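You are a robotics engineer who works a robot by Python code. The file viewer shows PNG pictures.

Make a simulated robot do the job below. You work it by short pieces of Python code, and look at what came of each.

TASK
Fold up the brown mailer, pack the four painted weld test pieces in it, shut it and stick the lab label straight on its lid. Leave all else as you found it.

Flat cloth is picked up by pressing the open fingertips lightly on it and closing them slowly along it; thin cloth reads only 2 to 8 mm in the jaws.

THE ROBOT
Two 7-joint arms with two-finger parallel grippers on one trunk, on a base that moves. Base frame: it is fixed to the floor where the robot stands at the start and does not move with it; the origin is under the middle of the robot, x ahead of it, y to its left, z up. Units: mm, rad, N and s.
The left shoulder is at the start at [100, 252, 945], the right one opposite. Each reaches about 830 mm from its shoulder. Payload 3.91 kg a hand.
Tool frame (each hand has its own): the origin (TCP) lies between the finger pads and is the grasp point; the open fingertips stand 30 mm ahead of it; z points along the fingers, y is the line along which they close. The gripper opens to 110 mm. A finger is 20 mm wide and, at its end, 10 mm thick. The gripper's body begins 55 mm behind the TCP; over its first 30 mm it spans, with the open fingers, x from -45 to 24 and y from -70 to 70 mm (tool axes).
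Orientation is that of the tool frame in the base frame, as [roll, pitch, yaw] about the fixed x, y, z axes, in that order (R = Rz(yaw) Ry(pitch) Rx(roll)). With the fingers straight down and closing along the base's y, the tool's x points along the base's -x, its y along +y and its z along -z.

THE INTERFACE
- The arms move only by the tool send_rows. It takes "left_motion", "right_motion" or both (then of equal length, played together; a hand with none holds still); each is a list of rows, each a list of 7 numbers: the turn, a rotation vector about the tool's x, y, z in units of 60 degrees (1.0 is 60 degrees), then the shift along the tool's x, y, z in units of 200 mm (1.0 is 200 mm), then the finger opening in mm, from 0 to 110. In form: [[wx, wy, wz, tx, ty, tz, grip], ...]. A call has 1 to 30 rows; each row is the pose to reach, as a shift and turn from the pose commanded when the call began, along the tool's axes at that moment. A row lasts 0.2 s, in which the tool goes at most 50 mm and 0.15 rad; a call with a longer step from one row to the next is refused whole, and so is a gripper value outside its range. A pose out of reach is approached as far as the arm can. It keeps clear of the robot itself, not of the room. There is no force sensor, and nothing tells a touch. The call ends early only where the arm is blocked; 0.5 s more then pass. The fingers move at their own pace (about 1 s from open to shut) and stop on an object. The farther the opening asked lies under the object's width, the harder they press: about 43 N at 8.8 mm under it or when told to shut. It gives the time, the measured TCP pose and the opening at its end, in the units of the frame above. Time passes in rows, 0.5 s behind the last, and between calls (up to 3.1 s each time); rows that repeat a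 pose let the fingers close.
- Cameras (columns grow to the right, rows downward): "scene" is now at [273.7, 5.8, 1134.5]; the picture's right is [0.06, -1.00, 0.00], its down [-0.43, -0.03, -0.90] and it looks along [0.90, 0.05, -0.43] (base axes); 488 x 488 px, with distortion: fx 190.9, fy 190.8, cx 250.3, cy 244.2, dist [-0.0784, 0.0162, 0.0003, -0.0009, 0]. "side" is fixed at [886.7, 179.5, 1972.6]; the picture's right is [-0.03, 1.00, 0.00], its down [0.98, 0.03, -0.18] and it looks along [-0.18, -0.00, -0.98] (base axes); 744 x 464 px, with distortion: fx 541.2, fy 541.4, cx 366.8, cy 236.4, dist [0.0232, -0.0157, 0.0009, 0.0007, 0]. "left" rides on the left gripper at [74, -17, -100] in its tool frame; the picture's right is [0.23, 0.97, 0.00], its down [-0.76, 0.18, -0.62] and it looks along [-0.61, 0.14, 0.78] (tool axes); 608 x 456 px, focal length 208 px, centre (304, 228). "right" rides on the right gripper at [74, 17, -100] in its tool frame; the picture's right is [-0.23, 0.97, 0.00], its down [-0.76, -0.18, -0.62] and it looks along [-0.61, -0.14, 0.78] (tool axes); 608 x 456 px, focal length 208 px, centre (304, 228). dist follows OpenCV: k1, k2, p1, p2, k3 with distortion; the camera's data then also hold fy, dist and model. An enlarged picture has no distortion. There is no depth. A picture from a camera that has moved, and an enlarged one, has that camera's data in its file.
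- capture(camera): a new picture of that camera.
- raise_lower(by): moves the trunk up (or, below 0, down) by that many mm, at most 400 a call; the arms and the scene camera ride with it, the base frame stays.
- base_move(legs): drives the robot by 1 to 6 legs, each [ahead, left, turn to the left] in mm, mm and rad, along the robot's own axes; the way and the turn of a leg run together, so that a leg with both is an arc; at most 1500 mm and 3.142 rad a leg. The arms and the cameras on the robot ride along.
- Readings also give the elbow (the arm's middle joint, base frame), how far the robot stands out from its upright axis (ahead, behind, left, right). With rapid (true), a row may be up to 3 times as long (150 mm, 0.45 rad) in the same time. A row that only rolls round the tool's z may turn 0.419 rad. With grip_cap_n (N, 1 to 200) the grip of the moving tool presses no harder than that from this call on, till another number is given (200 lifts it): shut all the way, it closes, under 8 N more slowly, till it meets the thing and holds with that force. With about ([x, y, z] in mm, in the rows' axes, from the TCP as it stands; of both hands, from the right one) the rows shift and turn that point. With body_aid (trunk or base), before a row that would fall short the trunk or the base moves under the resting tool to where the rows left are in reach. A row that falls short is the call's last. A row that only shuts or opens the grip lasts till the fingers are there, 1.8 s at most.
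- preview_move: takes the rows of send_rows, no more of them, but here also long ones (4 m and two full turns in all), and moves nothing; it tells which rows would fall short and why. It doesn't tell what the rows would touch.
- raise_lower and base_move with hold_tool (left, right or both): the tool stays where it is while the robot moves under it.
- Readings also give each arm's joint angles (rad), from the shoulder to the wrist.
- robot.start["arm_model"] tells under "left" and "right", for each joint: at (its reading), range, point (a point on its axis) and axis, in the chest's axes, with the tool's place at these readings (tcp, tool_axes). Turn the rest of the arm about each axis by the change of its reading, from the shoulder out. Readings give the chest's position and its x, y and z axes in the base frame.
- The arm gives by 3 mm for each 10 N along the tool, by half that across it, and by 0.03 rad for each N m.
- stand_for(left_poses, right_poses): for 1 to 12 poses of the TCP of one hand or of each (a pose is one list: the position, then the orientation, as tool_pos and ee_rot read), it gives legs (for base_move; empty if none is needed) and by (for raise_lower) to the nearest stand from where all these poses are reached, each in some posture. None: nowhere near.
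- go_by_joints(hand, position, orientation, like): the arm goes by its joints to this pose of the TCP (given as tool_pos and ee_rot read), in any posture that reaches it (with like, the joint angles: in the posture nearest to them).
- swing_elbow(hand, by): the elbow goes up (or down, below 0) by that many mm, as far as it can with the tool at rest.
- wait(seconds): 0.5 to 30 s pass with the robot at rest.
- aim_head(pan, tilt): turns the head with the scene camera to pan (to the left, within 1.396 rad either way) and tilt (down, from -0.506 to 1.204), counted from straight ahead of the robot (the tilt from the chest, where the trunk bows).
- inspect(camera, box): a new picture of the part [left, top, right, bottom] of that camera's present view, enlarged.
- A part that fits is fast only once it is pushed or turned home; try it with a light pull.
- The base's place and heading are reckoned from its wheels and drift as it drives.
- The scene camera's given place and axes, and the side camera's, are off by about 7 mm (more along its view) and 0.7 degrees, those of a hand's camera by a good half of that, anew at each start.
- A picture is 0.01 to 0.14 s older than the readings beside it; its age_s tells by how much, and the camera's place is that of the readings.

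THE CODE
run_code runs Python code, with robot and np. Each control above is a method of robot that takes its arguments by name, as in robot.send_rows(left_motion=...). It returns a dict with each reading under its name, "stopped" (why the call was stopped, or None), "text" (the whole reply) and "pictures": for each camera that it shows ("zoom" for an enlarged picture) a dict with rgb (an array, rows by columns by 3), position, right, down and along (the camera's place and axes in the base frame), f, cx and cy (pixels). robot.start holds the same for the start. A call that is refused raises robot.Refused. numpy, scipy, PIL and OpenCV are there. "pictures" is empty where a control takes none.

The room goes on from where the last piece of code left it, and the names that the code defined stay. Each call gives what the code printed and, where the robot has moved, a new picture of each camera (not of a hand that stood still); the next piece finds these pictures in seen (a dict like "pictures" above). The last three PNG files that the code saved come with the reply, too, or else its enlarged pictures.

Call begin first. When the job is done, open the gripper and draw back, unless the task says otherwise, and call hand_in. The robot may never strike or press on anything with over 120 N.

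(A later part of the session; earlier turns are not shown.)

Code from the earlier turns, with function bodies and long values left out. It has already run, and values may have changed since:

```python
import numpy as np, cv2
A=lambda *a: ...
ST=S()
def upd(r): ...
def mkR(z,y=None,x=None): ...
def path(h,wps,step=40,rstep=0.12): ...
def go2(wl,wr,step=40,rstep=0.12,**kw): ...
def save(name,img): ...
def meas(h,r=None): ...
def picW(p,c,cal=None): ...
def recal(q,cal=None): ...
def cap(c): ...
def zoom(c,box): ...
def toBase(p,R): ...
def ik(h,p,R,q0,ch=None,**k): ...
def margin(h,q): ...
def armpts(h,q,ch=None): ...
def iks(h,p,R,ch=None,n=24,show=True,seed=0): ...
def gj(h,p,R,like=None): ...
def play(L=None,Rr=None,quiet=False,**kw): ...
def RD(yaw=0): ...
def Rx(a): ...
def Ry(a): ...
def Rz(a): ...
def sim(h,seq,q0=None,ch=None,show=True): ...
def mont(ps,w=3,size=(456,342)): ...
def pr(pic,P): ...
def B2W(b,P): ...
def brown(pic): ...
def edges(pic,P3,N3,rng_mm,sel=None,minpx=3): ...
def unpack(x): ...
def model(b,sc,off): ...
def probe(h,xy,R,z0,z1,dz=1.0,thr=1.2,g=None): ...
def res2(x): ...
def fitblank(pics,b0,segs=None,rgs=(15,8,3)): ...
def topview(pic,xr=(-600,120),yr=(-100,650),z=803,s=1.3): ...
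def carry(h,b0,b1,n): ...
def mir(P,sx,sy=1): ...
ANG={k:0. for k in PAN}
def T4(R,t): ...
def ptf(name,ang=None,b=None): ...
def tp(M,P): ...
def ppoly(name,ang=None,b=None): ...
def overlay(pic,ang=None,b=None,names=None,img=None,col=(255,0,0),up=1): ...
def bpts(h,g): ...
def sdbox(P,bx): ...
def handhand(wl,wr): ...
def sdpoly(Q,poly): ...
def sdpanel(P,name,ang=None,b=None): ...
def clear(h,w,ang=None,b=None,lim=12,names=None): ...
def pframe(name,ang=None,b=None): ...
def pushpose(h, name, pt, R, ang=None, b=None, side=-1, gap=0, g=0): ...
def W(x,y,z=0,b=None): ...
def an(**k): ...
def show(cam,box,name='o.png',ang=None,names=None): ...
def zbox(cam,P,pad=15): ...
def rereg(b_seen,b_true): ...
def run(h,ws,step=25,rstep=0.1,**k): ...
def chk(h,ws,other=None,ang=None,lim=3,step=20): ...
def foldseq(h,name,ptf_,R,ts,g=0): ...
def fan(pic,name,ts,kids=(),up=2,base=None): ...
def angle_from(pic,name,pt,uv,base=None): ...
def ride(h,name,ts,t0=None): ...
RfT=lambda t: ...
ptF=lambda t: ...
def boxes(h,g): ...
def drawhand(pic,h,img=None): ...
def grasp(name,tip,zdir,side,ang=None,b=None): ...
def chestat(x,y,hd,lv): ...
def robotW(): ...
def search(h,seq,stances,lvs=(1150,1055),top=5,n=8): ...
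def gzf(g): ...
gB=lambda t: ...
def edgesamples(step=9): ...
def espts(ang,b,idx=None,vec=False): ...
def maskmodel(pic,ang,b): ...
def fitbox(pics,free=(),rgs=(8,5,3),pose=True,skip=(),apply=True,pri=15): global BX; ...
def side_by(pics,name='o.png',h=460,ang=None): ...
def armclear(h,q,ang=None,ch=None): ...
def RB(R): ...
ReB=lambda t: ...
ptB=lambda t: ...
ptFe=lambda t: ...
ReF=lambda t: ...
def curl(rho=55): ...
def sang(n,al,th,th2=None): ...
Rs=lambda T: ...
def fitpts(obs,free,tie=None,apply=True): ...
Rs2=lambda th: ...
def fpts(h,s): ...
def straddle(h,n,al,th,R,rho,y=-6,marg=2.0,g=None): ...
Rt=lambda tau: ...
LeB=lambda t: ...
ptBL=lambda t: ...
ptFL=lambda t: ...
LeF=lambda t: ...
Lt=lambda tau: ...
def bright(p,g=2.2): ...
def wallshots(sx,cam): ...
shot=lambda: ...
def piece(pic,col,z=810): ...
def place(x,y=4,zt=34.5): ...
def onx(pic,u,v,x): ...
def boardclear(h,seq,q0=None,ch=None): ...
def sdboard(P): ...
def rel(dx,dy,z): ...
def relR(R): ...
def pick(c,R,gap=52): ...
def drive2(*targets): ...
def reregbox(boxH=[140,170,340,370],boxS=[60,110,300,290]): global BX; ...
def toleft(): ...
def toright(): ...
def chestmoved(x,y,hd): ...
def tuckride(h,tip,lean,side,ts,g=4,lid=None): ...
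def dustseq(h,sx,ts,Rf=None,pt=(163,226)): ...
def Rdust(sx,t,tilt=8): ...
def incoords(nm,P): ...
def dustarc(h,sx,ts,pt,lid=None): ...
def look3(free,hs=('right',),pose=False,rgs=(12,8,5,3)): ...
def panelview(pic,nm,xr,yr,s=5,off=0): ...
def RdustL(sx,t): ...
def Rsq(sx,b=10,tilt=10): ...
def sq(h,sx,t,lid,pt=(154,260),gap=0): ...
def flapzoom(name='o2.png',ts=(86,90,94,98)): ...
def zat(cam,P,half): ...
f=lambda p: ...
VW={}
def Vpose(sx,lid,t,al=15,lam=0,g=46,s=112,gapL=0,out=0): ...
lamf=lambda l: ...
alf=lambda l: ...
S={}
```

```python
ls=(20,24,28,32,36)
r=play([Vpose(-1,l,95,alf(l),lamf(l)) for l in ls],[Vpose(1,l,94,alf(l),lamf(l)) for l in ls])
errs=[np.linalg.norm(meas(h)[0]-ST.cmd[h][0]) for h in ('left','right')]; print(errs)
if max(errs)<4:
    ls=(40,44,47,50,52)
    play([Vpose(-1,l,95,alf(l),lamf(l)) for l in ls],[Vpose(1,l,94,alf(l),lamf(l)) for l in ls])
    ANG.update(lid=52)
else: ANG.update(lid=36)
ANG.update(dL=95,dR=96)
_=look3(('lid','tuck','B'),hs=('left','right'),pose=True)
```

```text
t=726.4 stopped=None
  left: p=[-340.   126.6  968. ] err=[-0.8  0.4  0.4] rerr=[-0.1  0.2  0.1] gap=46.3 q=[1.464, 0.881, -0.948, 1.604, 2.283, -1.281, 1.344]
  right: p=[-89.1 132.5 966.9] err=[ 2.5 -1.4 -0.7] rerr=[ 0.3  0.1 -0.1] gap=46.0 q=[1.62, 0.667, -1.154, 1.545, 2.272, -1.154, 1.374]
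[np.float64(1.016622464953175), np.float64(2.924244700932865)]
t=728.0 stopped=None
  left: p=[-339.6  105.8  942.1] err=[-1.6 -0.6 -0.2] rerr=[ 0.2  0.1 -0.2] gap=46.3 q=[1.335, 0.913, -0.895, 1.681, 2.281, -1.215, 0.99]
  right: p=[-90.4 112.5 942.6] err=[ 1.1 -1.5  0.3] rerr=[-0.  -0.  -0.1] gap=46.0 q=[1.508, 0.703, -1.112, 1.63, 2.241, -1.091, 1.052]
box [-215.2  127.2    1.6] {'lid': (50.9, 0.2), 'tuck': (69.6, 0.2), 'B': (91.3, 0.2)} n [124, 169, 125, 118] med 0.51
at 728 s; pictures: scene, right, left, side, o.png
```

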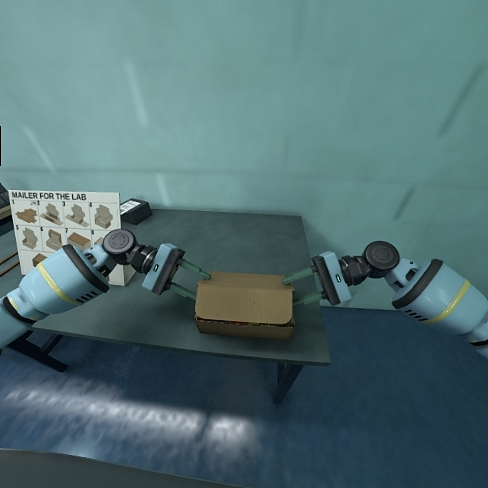

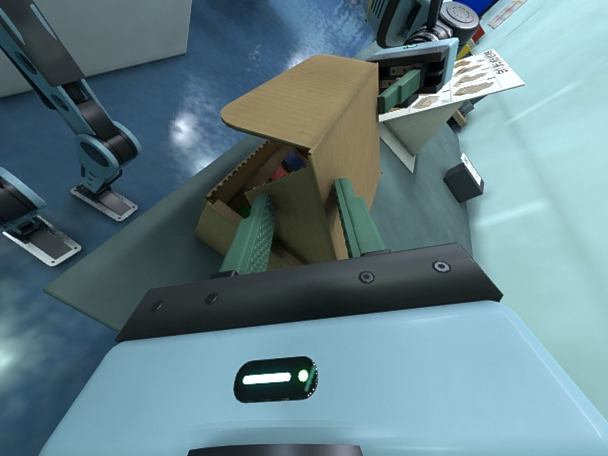

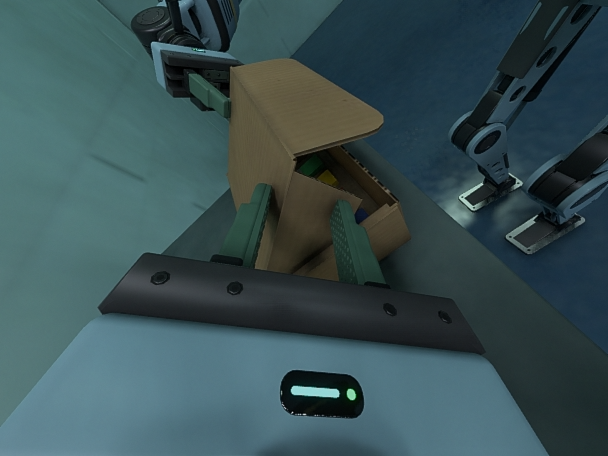

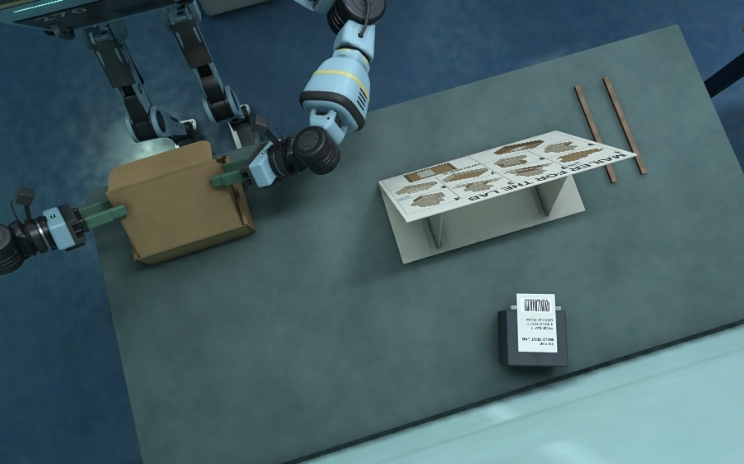

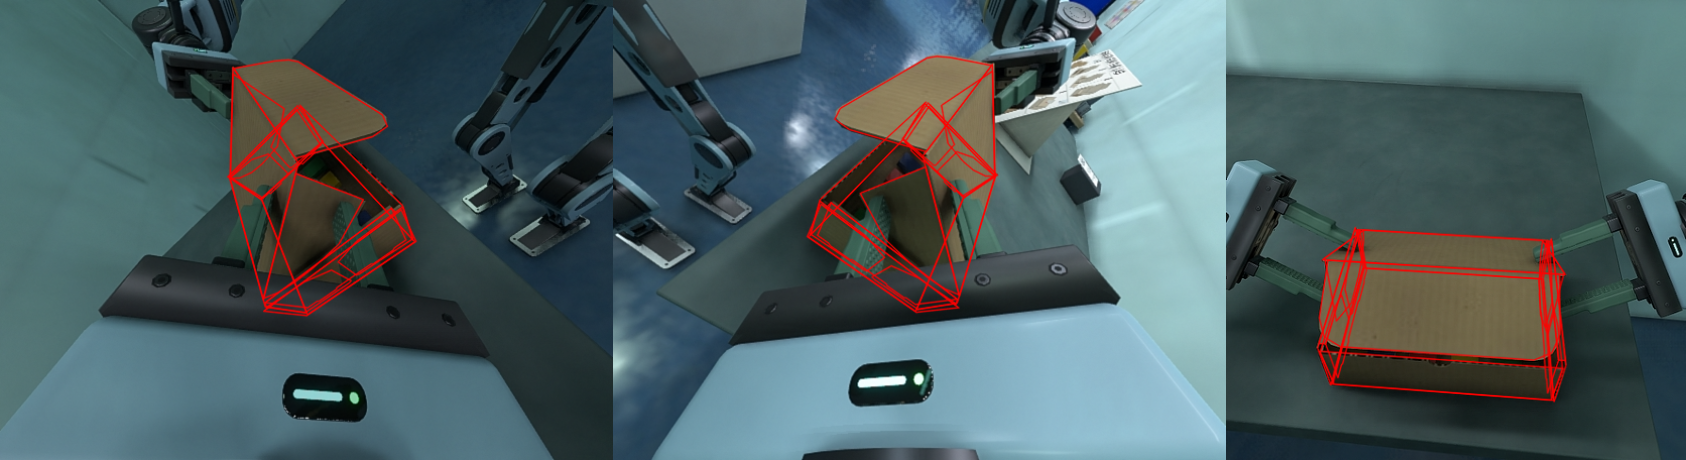

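```python
ANG.update(dL=89,dR=89)
Rtop=RB(mkR([0.58,0.12,-0.8],x=[0,-1,0]))
def top(l,gap=0,pt=(-45,272)): return (pushpose('left','lid',(pt[0],pt[1],0),Rtop,an(lid=l),gap=gap),Rtop,0)
p,R=ST.cmd['left']
wl=[(p+RB(np.eye(3))@A(-38,0,3),R,46),(p+A(-45,10,65),Rtop,0),top(ANG['lid'],gap=30),top(ANG['lid'],gap=6)]
chk('left',wl,lim=5); boardclear('left',path('left',wl,15),None,None)
Rtk=RB(mkR([-0.05,0.77,-0.64],x=[0,0,1]))
def tk(l,t,gap=0,d=47): return (pushpose('right','tuck',(32,303+d,0),Rtk,an(lid=l,tuck=t),gap=gap),Rtk,0)
p,R=ST.cmd['right']
wr=[(p+A(40,0,3),R,46),(p+A(50,-40,60),RB(mkR([-0.6,0.5,-0.6],x=[0,0,1])),0),tk(51,70,gap=45),tk(51,70,gap=10)]
chk('right',wr,other=top(51),lim=5)
LT=[(51,70),(51,78),(52,86),(53,94),(54,100),(55,106),(58,106),(62,106),(66,106)]
sim('right',path('right',wr+[tk(l,t) for l,t in LT],15))
for l,t in LT: print(l,t,tk(l,t)[0].round(),clear('right',tk(l,t),an(lid=l,tuck=t),lim=14),handhand(top(l),tk(l,t)))
sim('left',path('left',wl+[top(l) for l in range(51,92,5)],15)); print(clear('left',top(90),an(lid=90,tuck=90),lim=14))
```

```text
left worst err 0.0 min margins [1.23, 1.17, 1.49, 0.53, 0.56, 0.65, 1.83] end q [1.7, 0.8, -1.08, 1.98, 1.58, -1.26, 1.17]
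  near: {('tip-1', 'lid'): 2.8, ('tip-1', 'dL'): 4.2} hands: (119.1, 'tip-1', 'tip1')
left worst err 0.0 min margins [1.22, 1.17, 1.48, 0.53, 0.57, 0.64, 1.83] end q [1.71, 0.81, -1.09, 1.98, 1.58, -1.25, 1.17]
  board clearance (80, 'wrist') elbow x min -686.0
right worst err 148.9 min margins [1.43, 0.0, 1.43, 0.0, 0.62, 0.0, 0.0] end q [0.42, -0.4, -0.83, 2.32, -0.88, -1.68, 3.0]
  near: {('tip1', 'lid'): 2.0} hands: (54.9, 'cam', 'body')
right worst err 148.9 min margins [1.38, 0.0, 1.43, 0.0, 0.62, 0.0, 0.0] end q [0.23, -0.4, -0.72, 2.24, -0.82, -1.38, 3.0]
51 70 [-179.   20.  967.] [(-0.0, 'tip1', 'tuck')] (61.7, 'cam', 'body')
51 78 [-179.   24.  961.] [(0.0, 'tip1', 'tuck')] (64.4, 'cam', 'body2')
52 86 [-179.   28.  953.] [(-0.0, 'tip1', 'tuck')] (65.9, 'cam', 'body2')
53 94 [-179.   31.  946.] [(-0.0, 'tip1', 'tuck')] (66.5, 'cam', 'body2')
54 100 [-179.   34.  942.] [(-0.0, 'tip1', 'tuck')] (66.6, 'cam', 'body2')
55 106 [-179.   37.  937.] [(0.0, 'tip1', 'tuck')] (66.4, 'cam', 'body2')
58 106 [-179.   35.  930.] [(-0.0, 'tip1', 'tuck')] (67.0, 'cam', 'body2')
62 106 [-179.   32.  920.] [(0.0, 'tip1', 'tuck')] (67.9, 'cam', 'body2')
66 106 [-179.   31.  909.] [(0.0, 'tip1', 'tuck'), (6.1, 'tip-1', 'F')] (68.7, 'cam', 'body2')
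left worst err 0.0 min margins [1.22, 1.17, 1.37, 0.41, 0.57, 0.64, 1.79] end q [1.56, 0.88, -1.19, 2.1, 1.42, -1.09, 1.2]
[(0.0, 'tip1', 'lid')]
at 728 s; pictures: none, as the robot has not moved
```

```python
go2([Vpose(-1,52,88,24,5)],[Vpose(1,52,88,24,5)],step=10)
p,R=ST.cmd['left']
wl=[(p+A(-32,0,3),R,46),(p+A(-40,10,65),Rtop,0),top(ANG['lid'],gap=30),top(ANG['lid'],gap=5),top(ANG['lid']+0.5)]
run('left',wl,step=20)
def tk(l,t,gap=0,d=47,X=45): return (pushpose('right','tuck',(X,303+d,0),Rtk,an(lid=l,tuck=t),gap=gap),Rtk,0)
p,R=ST.cmd['right']; res=[]
for yaw in (20,30,40,50):
  for el in (25,40,55):
    for xv in ((0,0,1),(0,-1,1),(0,-1,0)):
        Rtk=RB(mkR([-np.cos(np.radians(yaw))*np.cos(np.radians(el)),np.sin(np.radians(yaw))*np.cos(np.radians(el)),-np.sin(np.radians(el))],x=xv))
        wr=[(p+A(36,0,3),R,46),(p+A(45,-70,50),Rtk,0),tk(51,70,gap=35),tk(51,70,gap=10)]
        e,qq=sim('right',path('right',wr+[tk(l,t) for l,t in LT[::2]],30),show=False)
        M=np.min([margin('right',q) for q in qq],0)
        res.append((round(M.min(),2),int(M.argmin())+1,round(e,1),yaw,el,xv,handhand(top(60),tk(60,106))[0],clear('right',tk(66,106),an(lid=66,tuck=106),lim=10)))
res.sort(reverse=True)
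for r_ in res[:14]: print(r_)
```

```text
t=728.7 stopped=None
  left: p=[-342.3  102.3  941.1] err=[ 0.2 -0.6  0.7] rerr=[-0.   0.1  0. ] gap=46.1 q=[1.321, 0.929, -0.888, 1.698, 2.279, -1.206, 0.97]
  right: p=[-85.3 109.2 940.8] err=[ 1.4 -0.8  0.4] rerr=[-0.2  0.  -0.1] gap=46.0 q=[1.494, 0.721, -1.105, 1.651, 2.238, -1.082, 1.037]
t=733.1 stopped=None
  left: p=[-277.6  109.5  981.7] err=[-0.4  0.6 -1.4] rerr=[-0.2 -0.1  0.2] gap=0.0 q=[1.644, 0.796, -1.023, 1.998, 1.546, -1.283, 1.18]
(np.float64(0.23), 4, np.float64(0.0), 20, 55, (0, -1, 1), 87.0, [(0.0, 'tip1', 'tuck'), (1.6, 'fin1', 'tuck'), (5.6, 'tip-1', 'F'), (8.6, 'fin1', 'lid'), (9.3, 'fin-1', 'tuck')])
(np.float64(0.23), 4, np.float64(0.0), 20, 55, (0, -1, 0), 88.0, [(-0.0, 'tip-1', 'tuck'), (3.7, 'fin-1', 'tuck'), (4.7, 'fin1', 'tuck'), (5.7, 'tip-1', 'F')])
(np.float64(0.17), 4, np.float64(0.0), 30, 55, (0, -1, 1), 85.7, [(0.0, 'tip1', 'tuck'), (3.8, 'fin1', 'tuck'), (5.9, 'tip-1', 'F')])
(np.float64(0.17), 4, np.float64(0.0), 30, 55, (0, -1, 0), 85.9, [(0.0, 'tip-1', 'tuck'), (5.3, 'tip-1', 'F'), (6.0, 'fin-1', 'tuck'), (6.9, 'fin1', 'tuck')])
(np.float64(0.15), 4, np.float64(0.0), 20, 40, (0, -1, 1), 92.8, [(0.0, 'tip1', 'tuck'), (2.3, 'fin1', 'tuck'), (3.2, 'tip-1', 'F')])
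(np.float64(0.15), 4, np.float64(0.0), 20, 40, (0, -1, 0), 91.8, [(0.0, 'tip-1', 'tuck'), (3.7, 'tip-1', 'F'), (4.7, 'fin-1', 'tuck'), (6.1, 'fin1', 'tuck')])
(np.float64(0.13), 4, np.float64(0.0), 40, 55, (0, -1, 1), 81.8, [(-0.0, 'tip1', 'tuck'), (5.9, 'fin1', 'tuck'), (6.3, 'tip-1', 'F')])
(np.float64(0.13), 4, np.float64(0.0), 40, 55, (0, -1, 0), 83.0, [(0.0, 'tip-1', 'tuck'), (5.1, 'tip-1', 'F'), (8.1, 'fin-1', 'tuck'), (9.0, 'fin1', 'tuck')])
(np.float64(0.11), 4, np.float64(0.0), 20, 25, (0, -1, 1), 94.4, [(-0.0, 'tip1', 'tuck'), (2.0, 'tip-1', 'F'), (2.8, 'fin1', 'tuck')])
(np.float64(0.1), 4, np.float64(0.0), 20, 25, (0, -1, 0), 93.8, [(-0.0, 'tip-1', 'tuck'), (2.4, 'tip-1', 'F'), (5.2, 'fin-1', 'tuck'), (6.8, 'fin1', 'tuck'), (8.2, 'fin-1', 'F')])
(np.float64(0.09), 4, np.float64(0.0), 50, 55, (0, -1, 1), 75.9, [(0.0, 'tip1', 'tuck'), (6.8, 'tip-1', 'F'), (7.7, 'fin1', 'tuck')])
(np.float64(0.09), 4, np.float64(0.0), 50, 55, (0, -1, 0), 79.7, [(0.0, 'tip-1', 'tuck'), (5.0, 'tip-1', 'F'), (9.9, 'fin-1', 'tuck')])
(np.float64(0.08), 4, np.float64(0.0), 30, 40, (0, -1, 1), 92.4, [(-0.0, 'tip1', 'tuck'), (3.2, 'tip-1', 'F'), (5.4, 'fin1', 'tuck')])
(np.float64(0.07), 4, np.float64(0.0), 30, 40, (0, -1, 0), 91.9, [(-0.0, 'tip-1', 'tuck'), (3.2, 'tip-1', 'F'), (7.8, 'fin-1', 'tuck'), (9.1, 'fin1', 'tuck')])
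at 733 s; pictures: scene, right, left, side
```

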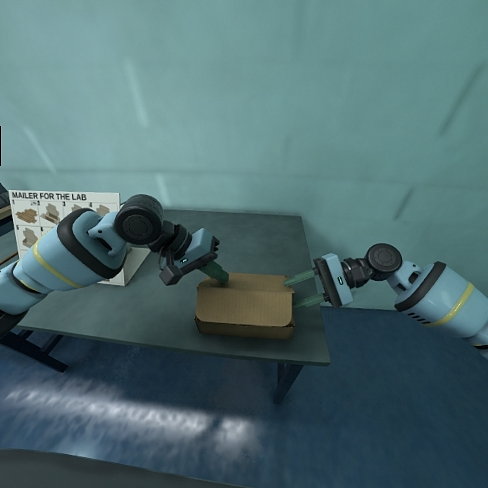

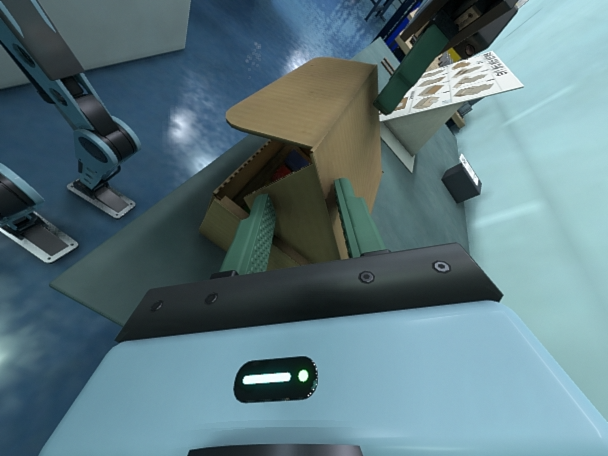

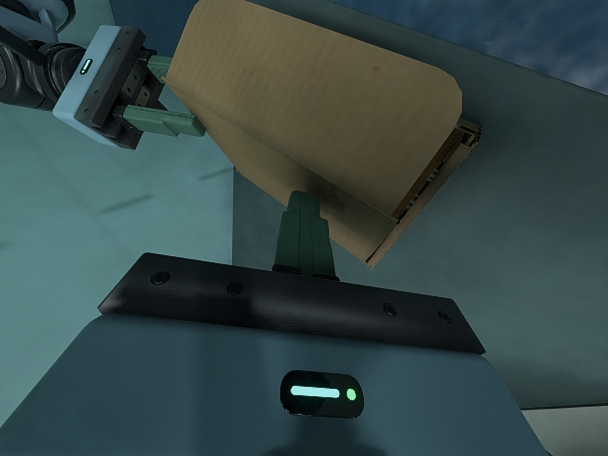

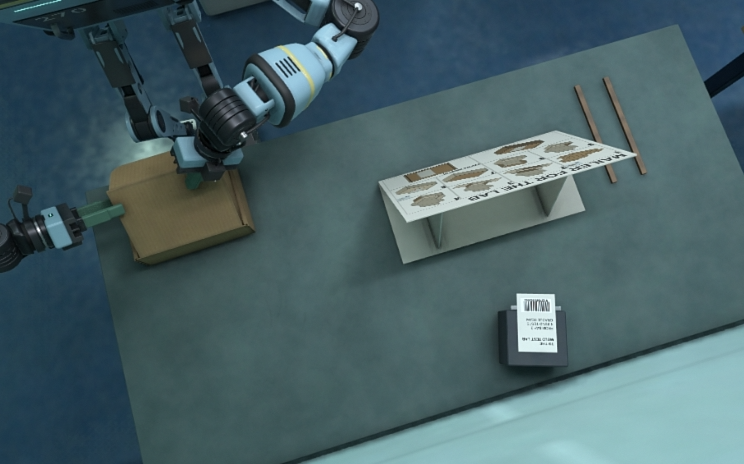

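```python
yaw,el=28,55
Rtk=RB(mkR([-np.cos(np.radians(yaw))*np.cos(np.radians(el)),np.sin(np.radians(yaw))*np.cos(np.radians(el)),-np.sin(np.radians(el))],x=(0,-1,0)))
def tk(l,t,gap=0,d=47,X=30): return (pushpose('right','tuck',(X,303+d,0),Rtk,an(lid=l,tuck=t),gap=gap),Rtk,0)
p,R=ST.cmd['right']
wr=[(p+A(34,0,3),R,46),(p+A(40,-60,65),Rtk,0),tk(51,70,gap=35),tk(51,70,gap=8)]
chk('right',wr,lim=6)
run('right',wr,step=20)
_=look3(('lid','tuck'),hs=('left','right'),pose=True)
l0=ANG['lid']
LT=[(l0,72),(l0,78),(l0+.5,84),(l0+1,90),(l0+1.5,95),(l0+2,100),(l0+3,105)]
play([top(l+0.5) for l,t in LT],[tk(l,t) for l,t in LT])
ANG.update(lid=l0+3,tuck=103)
_=look3(('lid','tuck','B','F'),hs=('left','right'),pose=True)
```

```text
right worst err 0.0 min margins [1.06, 0.93, 1.23, 0.22, 0.62, 0.7, 1.22] end q [1.87, 0.53, -1.33, 2.23, 1.21, -1.26, 1.73]
  near: {('tip1', 'dR'): -0.3, ('tip1', 'lid'): 0.3} hands: (77.4, 'body', 'body')
t=737.7 stopped=None
  right: p=[-167.3   28.   980.9] err=[-0.  -0.6 -2. ] rerr=[ 0.2 -0.1  0.1] gap=0.3 q=[1.887, 0.538, -1.347, 2.232, 1.21, -1.248, 1.733]
box [-215.3  126.9    1.7] {'lid': (52.6, 0.1), 'tuck': (69.8, 0.3)} n [107, 103, 123, 144] med 0.43
t=739.5 stopped=None
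  left: p=[-277.1  101.2  975.2] err=[-0.  -1.  -0.2] rerr=[-0.3 -0.1  0.2] gap=0.0 q=[1.63, 0.806, -1.025, 2.028, 1.534, -1.274, 1.196]
  right: p=[-165.9   44.9  942.1] err=[ 1.8 -1.7 -0.6] rerr=[0.1 0.1 0.4] gap=0.3 q=[1.808, 0.546, -1.393, 2.178, 1.131, -1.187, 1.67]
box [-214.8  127.3    1.7] {'lid': (58.4, 0.2), 'tuck': (100.2, 0.9), 'B': (91.6, 0.1), 'F': (86.0, 0.4)} n [123, 119, 160, 135] med 0.55
at 740 s; pictures: scene, right, left, side, o.png
```

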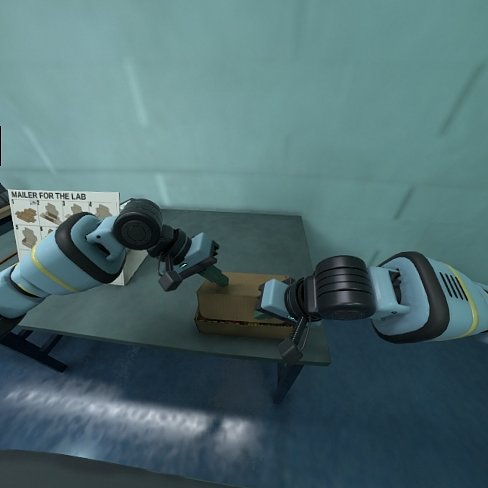

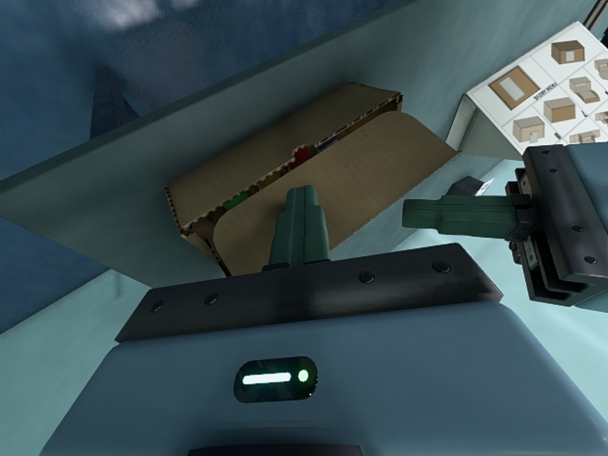

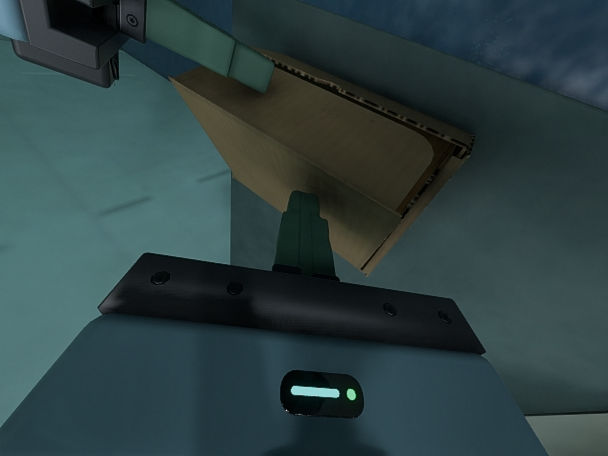

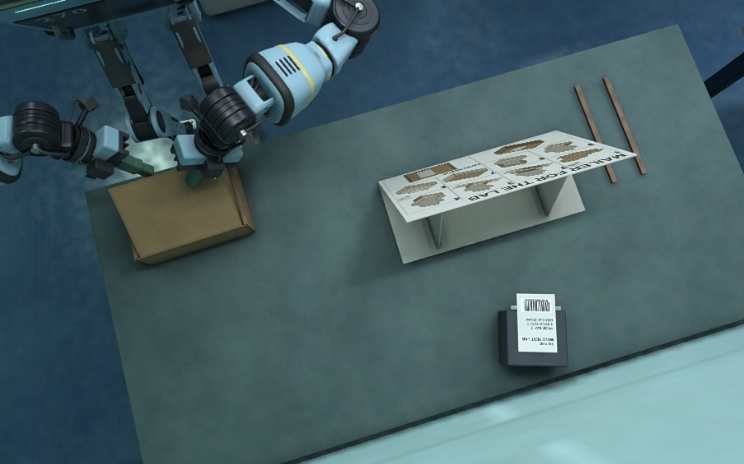

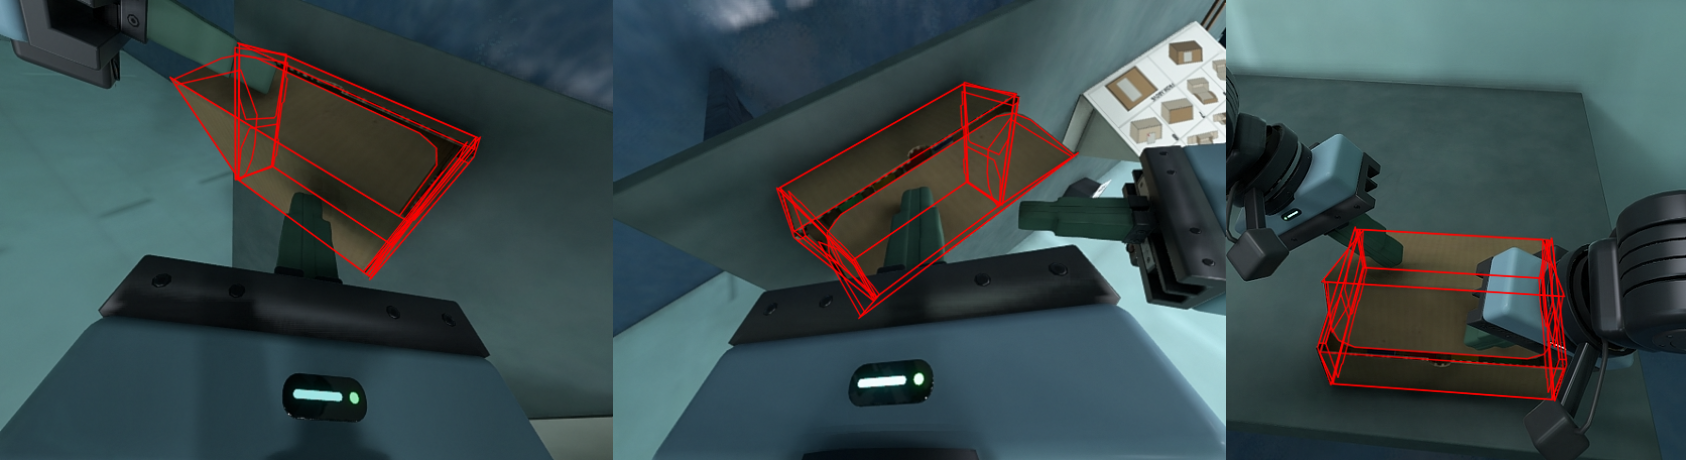

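```python
p,R=ST.cmd['right']; c=incoords('tuck',p+30*R[:,2]); print(c)
w=tk(ANG['lid'],ANG['tuck'],d=c[1]-303,X=c[0]); g0=incoords('tuck',w[0]+30*R[:,2])[2]-c[2]; print('gap',g0)
dT,XT=c[1]-303,c[0]
def tipclear(a=None):
    P=tp(ptf('tuck',a),[(0,373.7,-1.4)])[0]; F=tp(ptf('F',a),[(0,-153.7,1.4)])[0]; H=tp(ptf('lid',a),[(0,153.7,0)])[0]
    return round(np.linalg.norm(F-H)-np.linalg.norm(P-H),1), round(P[2]-F[2],1)
print(tipclear())
l1=ANG['lid']
play([top(l1-0.3)]*3,[tk(l1,t,g0,dT,XT) for t in (103,105,107)])
ANG.update(tuck=106)
_=look3(('lid','tuck'),hs=('left','right'),pose=True); print(tipclear())
a=zat('left',W(-90,-70,85),55); b=zat('right',W(80,-70,85),70)
save('o2.png',np.hstack([np.clip(overlay(x,names=['tuck','F']).astype(float)*1.6,0,255) for x in (a,b)]))
```

```text
[ 29.4 342.5  -5.9]
gap -3.0948020434458163
(np.float64(-0.0), np.float64(8.6))
t=741.0 stopped=None
  left: p=[-278.2  100.2  971.4] err=[-1.7  0.9 -0.1] rerr=[-0.2 -0.1  0.2] gap=0.0 q=[1.621, 0.812, -1.026, 2.039, 1.525, -1.267, 1.201]
  right: p=[-165.3   47.7  939.6] err=[ 2.6 -3.4 -1. ] rerr=[ 0.  -0.1  0.4] gap=0.3 q=[1.805, 0.545, -1.395, 2.162, 1.133, -1.182, 1.655]
box [-215.1  127.1    1.6] {'lid': (58.9, 0.1), 'tuck': (109.9, 1.1)} n [122, 115, 139, 127] med 0.47
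(np.float64(11.6), np.float64(4.0))
at 741 s; pictures: scene, right, left, side, o.png, o2.png
```

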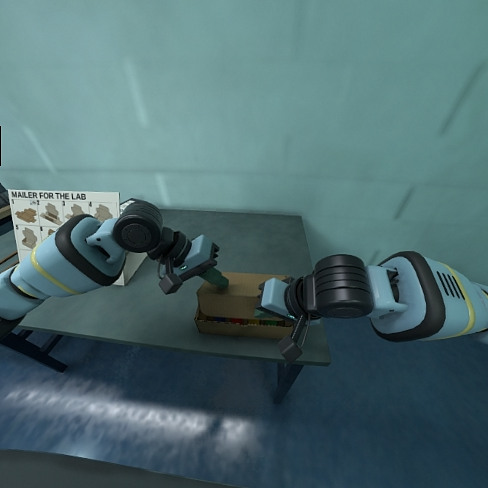

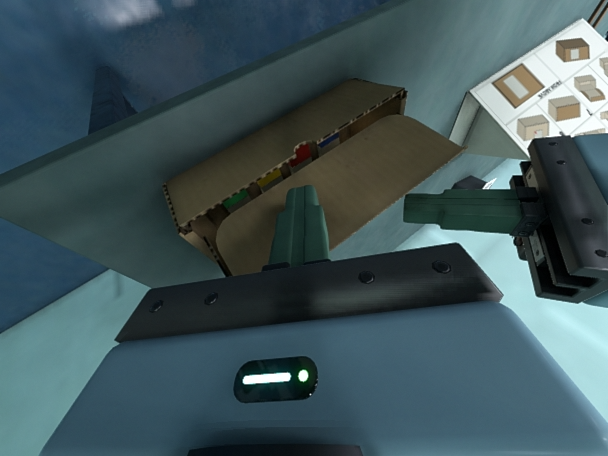

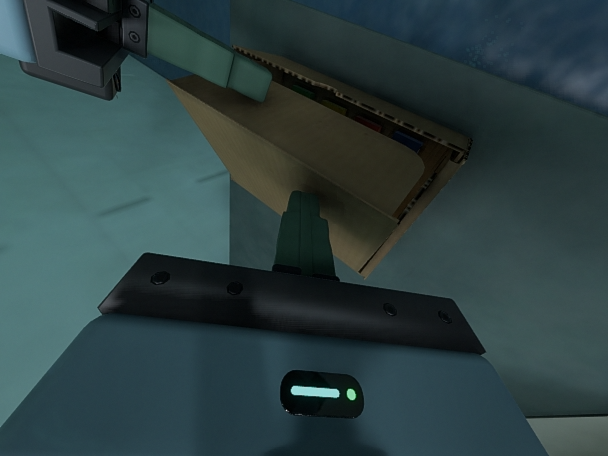

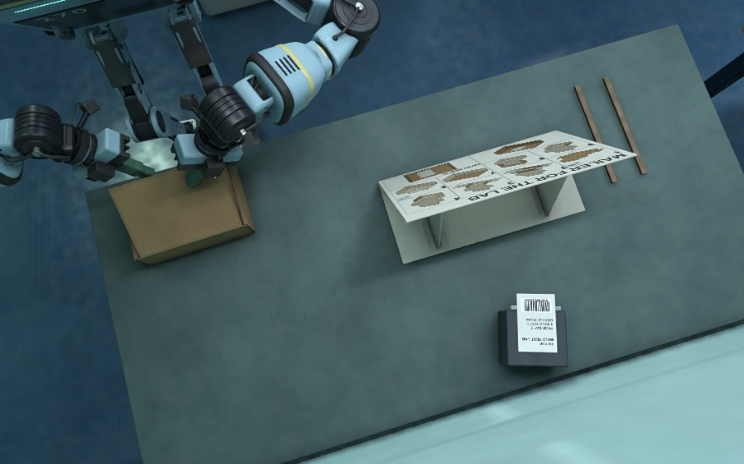

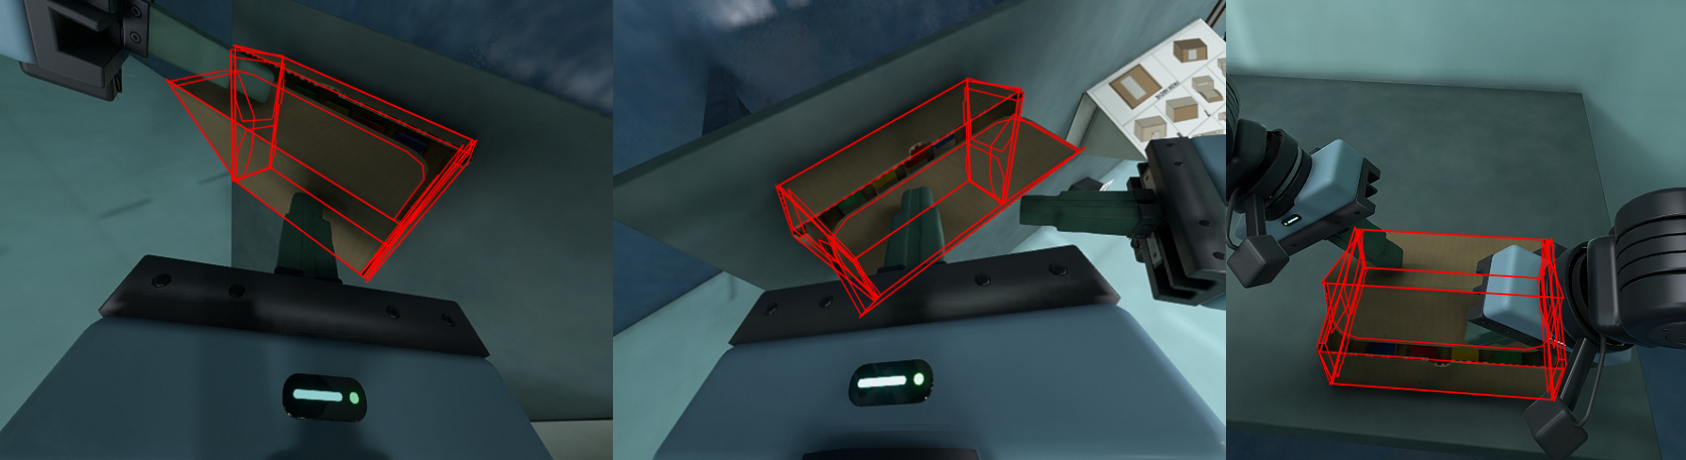

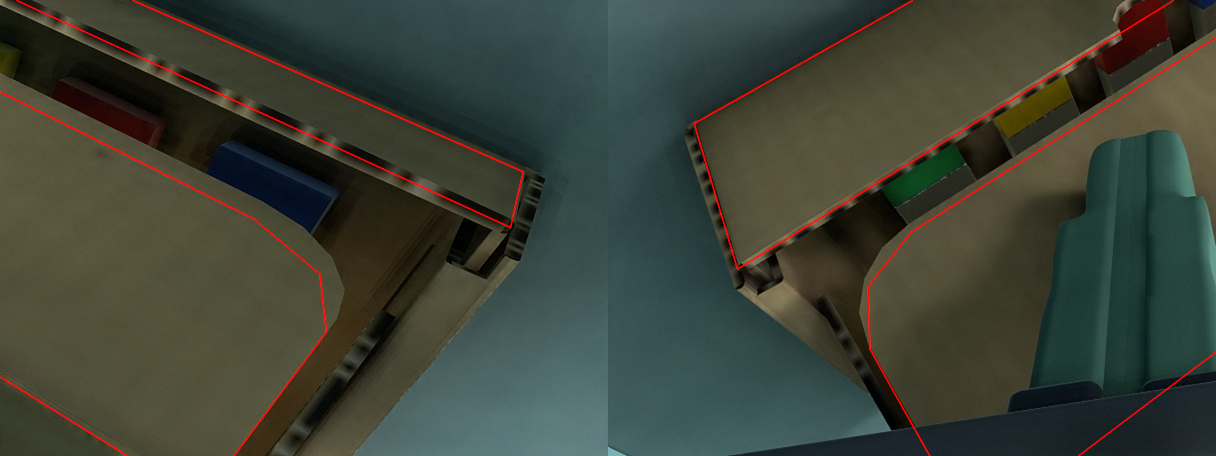

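```python
ls=(61,63,65,66.5,68)
WR=[tk(l,104.5,g0,dT-1,XT) for l in ls]
print([clear('right',w,an(lid=l,tuck=106),lim=10,names=['F']) for w,l in zip(WR,ls)])
play([top(l-0.5) for l in ls],WR)
ANG.update(lid=68,tuck=106)
_=look3(('lid',),hs=('left','right'),pose=True); print(tipclear())
a=zat('left',W(-90,-70,85),55); b=zat('right',W(80,-70,85),70)
save('o2.png',np.hstack([np.clip(x['rgb'].astype(float)*1.6,0,255) for x in (a,b)]))
```

```text
[[], [], [], [], [(7.5, 'tip-1', 'F')]]
t=742.3 stopped=None
  left: p=[-276.4   90.4  954.5] err=[0.1 1.4 0.3] rerr=[ 0.  -0.2 -0.2] gap=0.0 q=[1.571, 0.829, -1.044, 2.072, 1.485, -1.23, 1.197]
  right: p=[-166.1   43.5  915.7] err=[ 2.  -1.9 -1.8] rerr=[-0.  -0.2  0.2] gap=0.3 q=[1.759, 0.548, -1.44, 2.168, 1.061, -1.148, 1.67]
box [-215.   127.6    1.5] {'lid': (68.3, 0.1)} n [129, 118, 113, 140] med 0.56
(np.float64(6.9), np.float64(-19.1))
at 742 s; pictures: scene, right, left, side, o.png, o2.png
```

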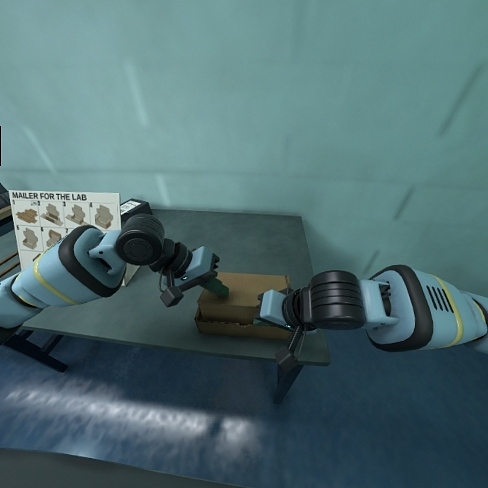

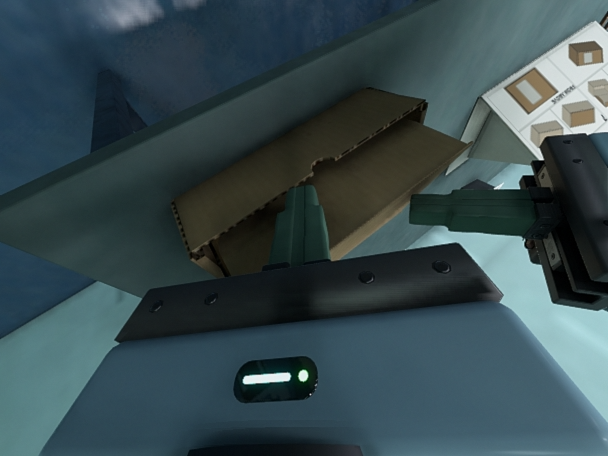

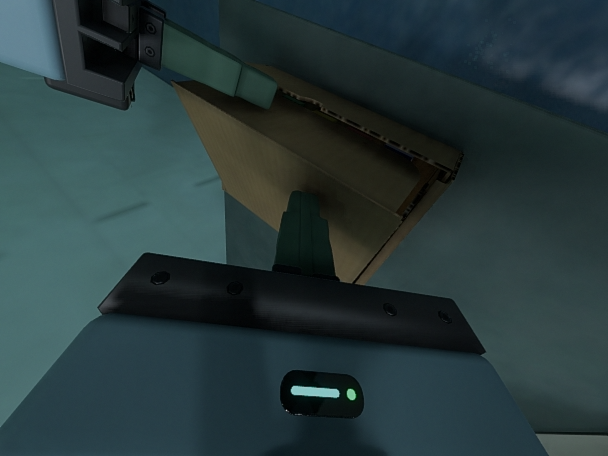

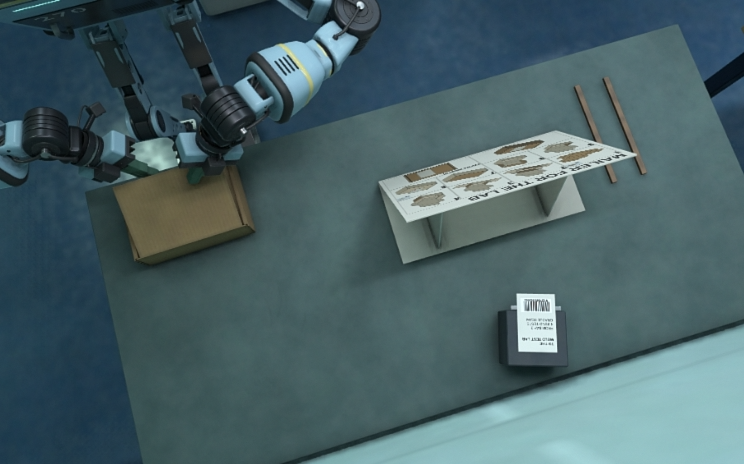

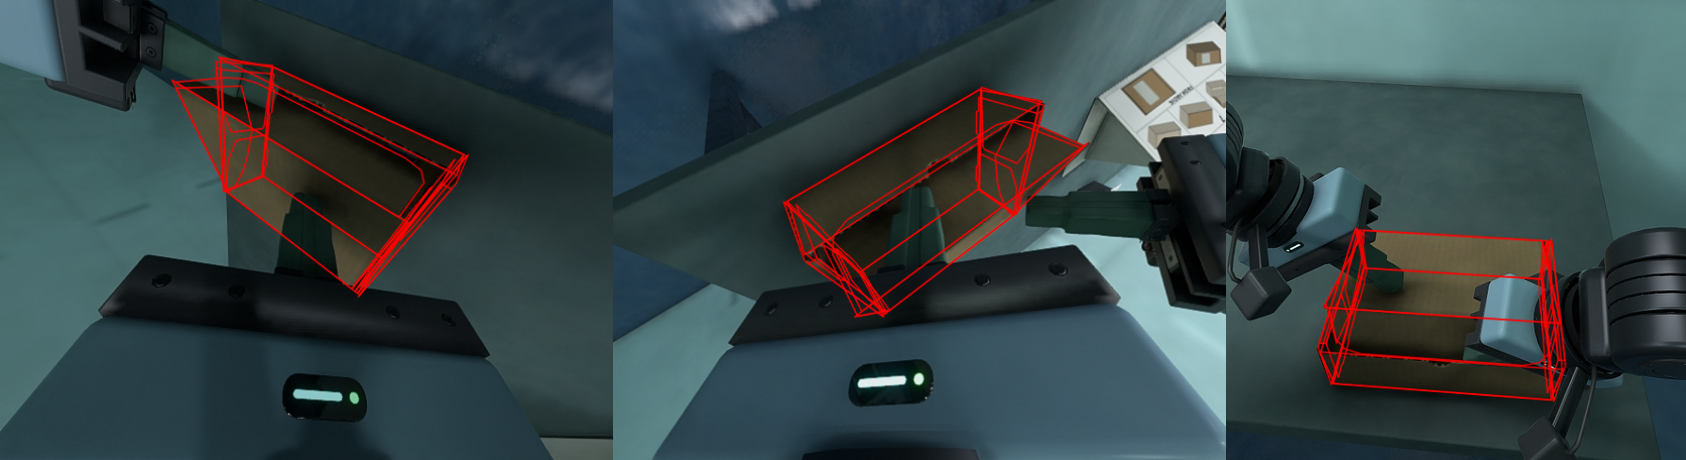

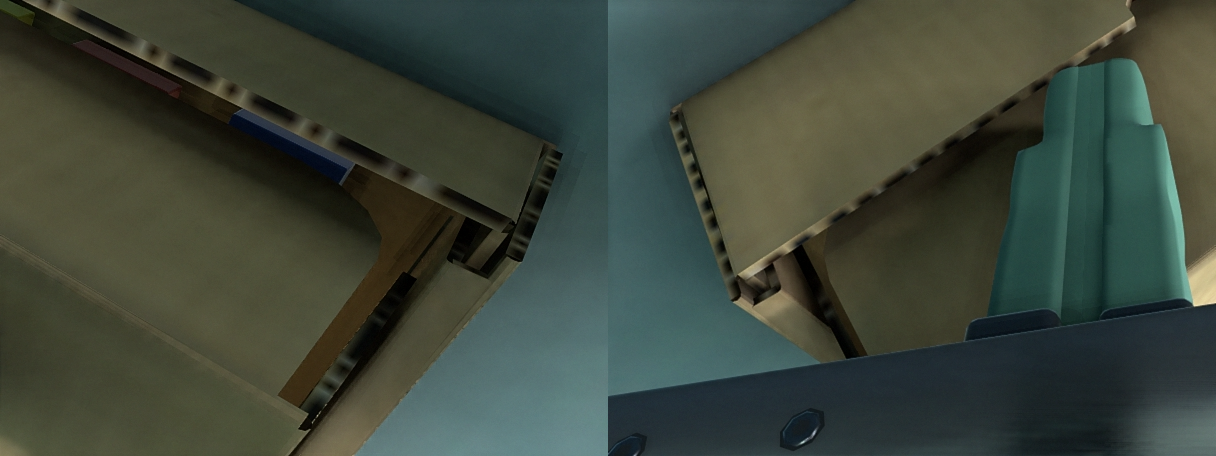

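```python
p,R=ST.cmd['right']
run('right',[(p+A(0,-8,3),R,0),(p+A(3,-16,12),R,0),(p+A(60,-10,50),R,0)],step=8)
r=play([top(l) for l in (70,72,74,76,78,80,82,83)],None)
ANG.update(lid=83,tuck=94)
_=look3(('lid','F','B'),hs=('left','right'),pose=True)
a=zat('left',W(-60,-70,85),90); b=zat('right',W(60,-70,85),70)
save('o2.png',np.hstack([np.clip(x['rgb'].astype(float)*1.6,0,255) for x in (a,b)]))
```

```text
t=745.4 stopped=None
  right: p=[-106.2   35.2  966.2] err=[ 1.9 -0.1 -1.3] rerr=[ 0.2 -0.1  0.2] gap=0.3 q=[1.82, 0.74, -1.33, 2.297, 1.244, -1.187, 1.593]
t=747.3 stopped=None
  left: p=[-276.6   80.2  921.7] err=[-0.4  0.6 -0.7] rerr=[ 0. -0. -0.] gap=0.0 q=[1.501, 0.845, -1.068, 2.098, 1.421, -1.178, 1.19]
box [-215.   126.6    2. ] {'lid': (83.1, 0.3), 'F': (86.6, 0.3), 'B': (92.1, 0.2)} n [140, 110, 136, 169] med 0.81
at 747 s; pictures: scene, right, left, side, o.png, o2.png
```

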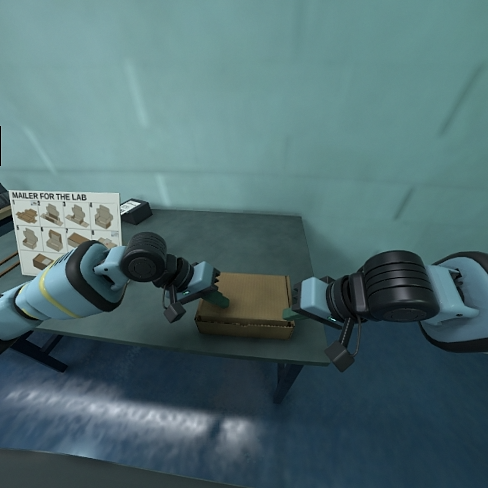

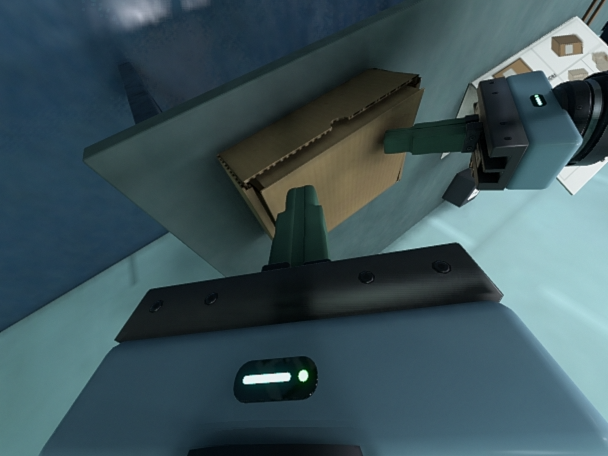

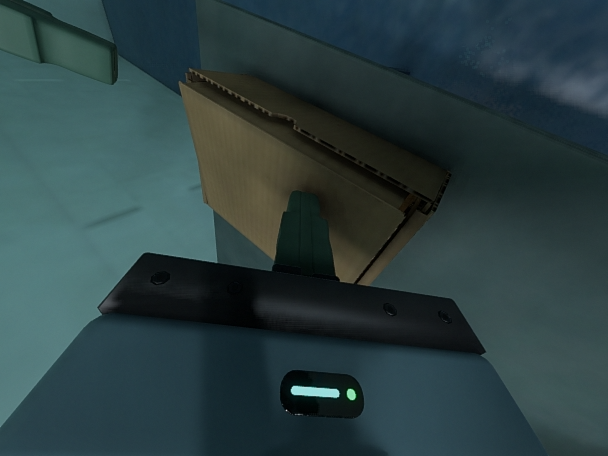

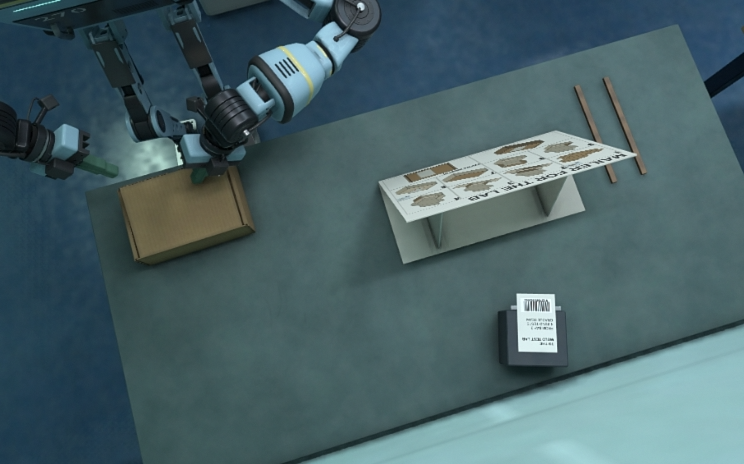

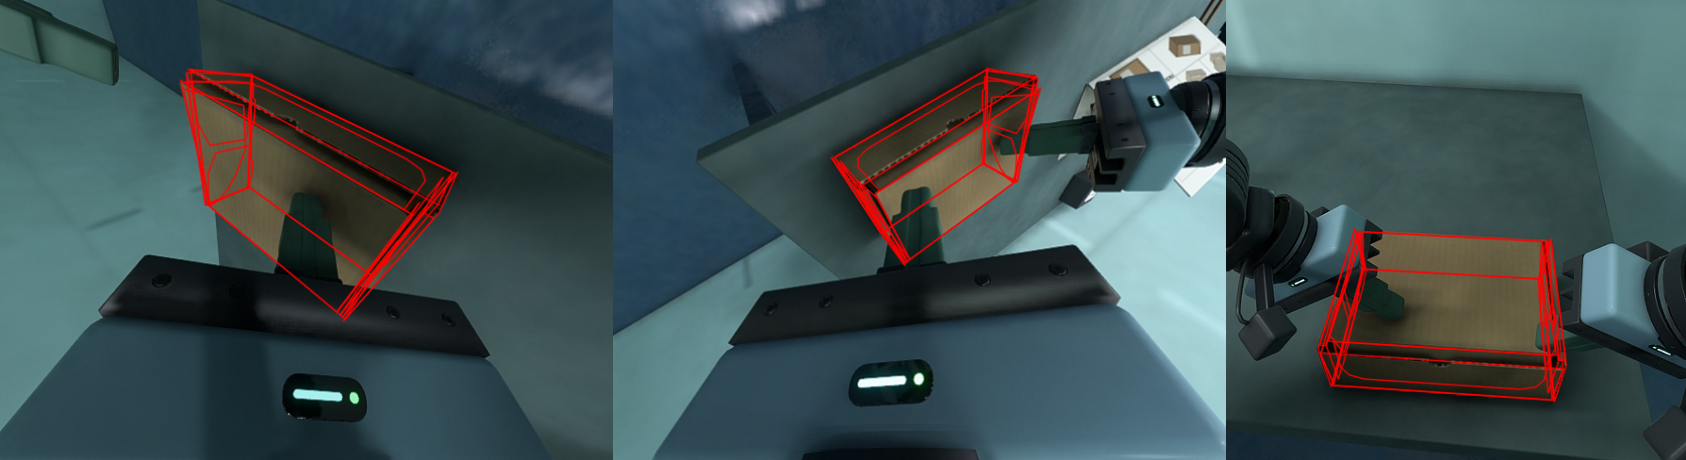

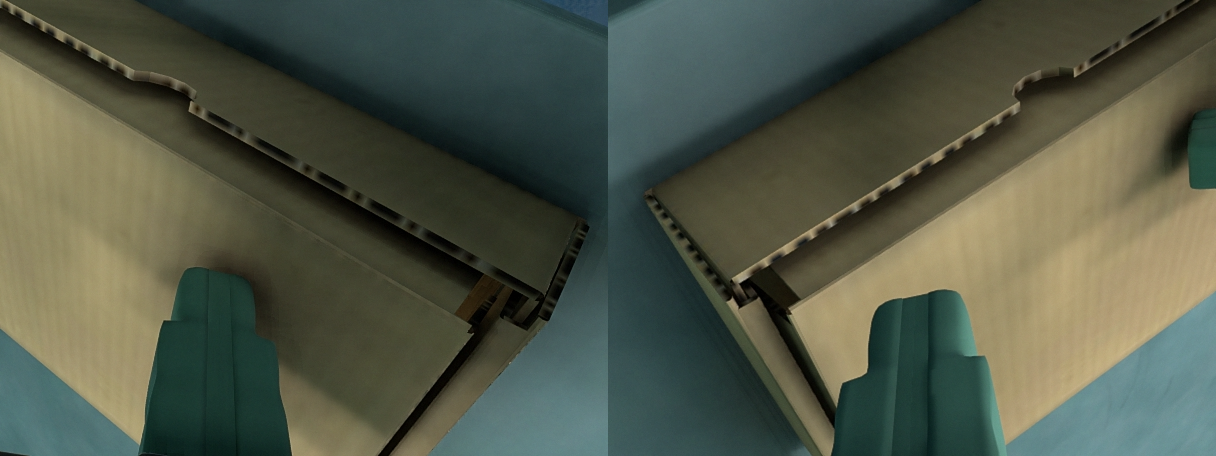

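```python
r=play([top(l) for l in (84.5,86,87,88,89,89)],None)
ANG.update(lid=89,tuck=90)
_=look3(('lid',),hs=('left','right'),pose=True)
p,R=ST.cmd['left']
run('left',[(p+A(0,0,4),R,0),(p+A(0,0,10),R,0),(p+A(-10,0,45),R,0)],step=6)
upd(robot.wait(seconds=3))
_=look3(('lid','B','F'),hs=('left','right'),pose=True,rgs=(8,5,3))
a=zat('left',W(-60,-70,85),90); b=zat('right',W(60,-70,85),70)
save('o2.png',np.hstack([np.clip(x['rgb'].astype(float)*1.6,0,255) for x in (a,b)]))
```

```text
t=748.8 stopped=None
  left: p=[-276.3   76.7  907.6] err=[-0.5  0.5 -0.6] rerr=[-0.  -0.2 -0.2] gap=0.0 q=[1.47, 0.852, -1.08, 2.103, 1.395, -1.154, 1.183]
box [-215.   126.6    1.9] {'lid': (89.0, 15.0)} n [105, 121, 114, 148] med 0.84
t=751.0 stopped=None
  left: p=[-284.4   74.8  952.6] err=[ 1.4 -1.4 -0.6] rerr=[-0.1 -0.2 -0.2] gap=0.0 q=[1.562, 0.88, -1.047, 2.128, 1.496, -1.211, 1.208]
box [-215.1  126.6    1.9] {'lid': (89.0, 15.0), 'B': (91.4, 0.2), 'F': (86.7, 0.3)} n [114, 130, 129, 164] med 0.76
at 754 s; pictures: scene, left, side, o.png, o2.png
```

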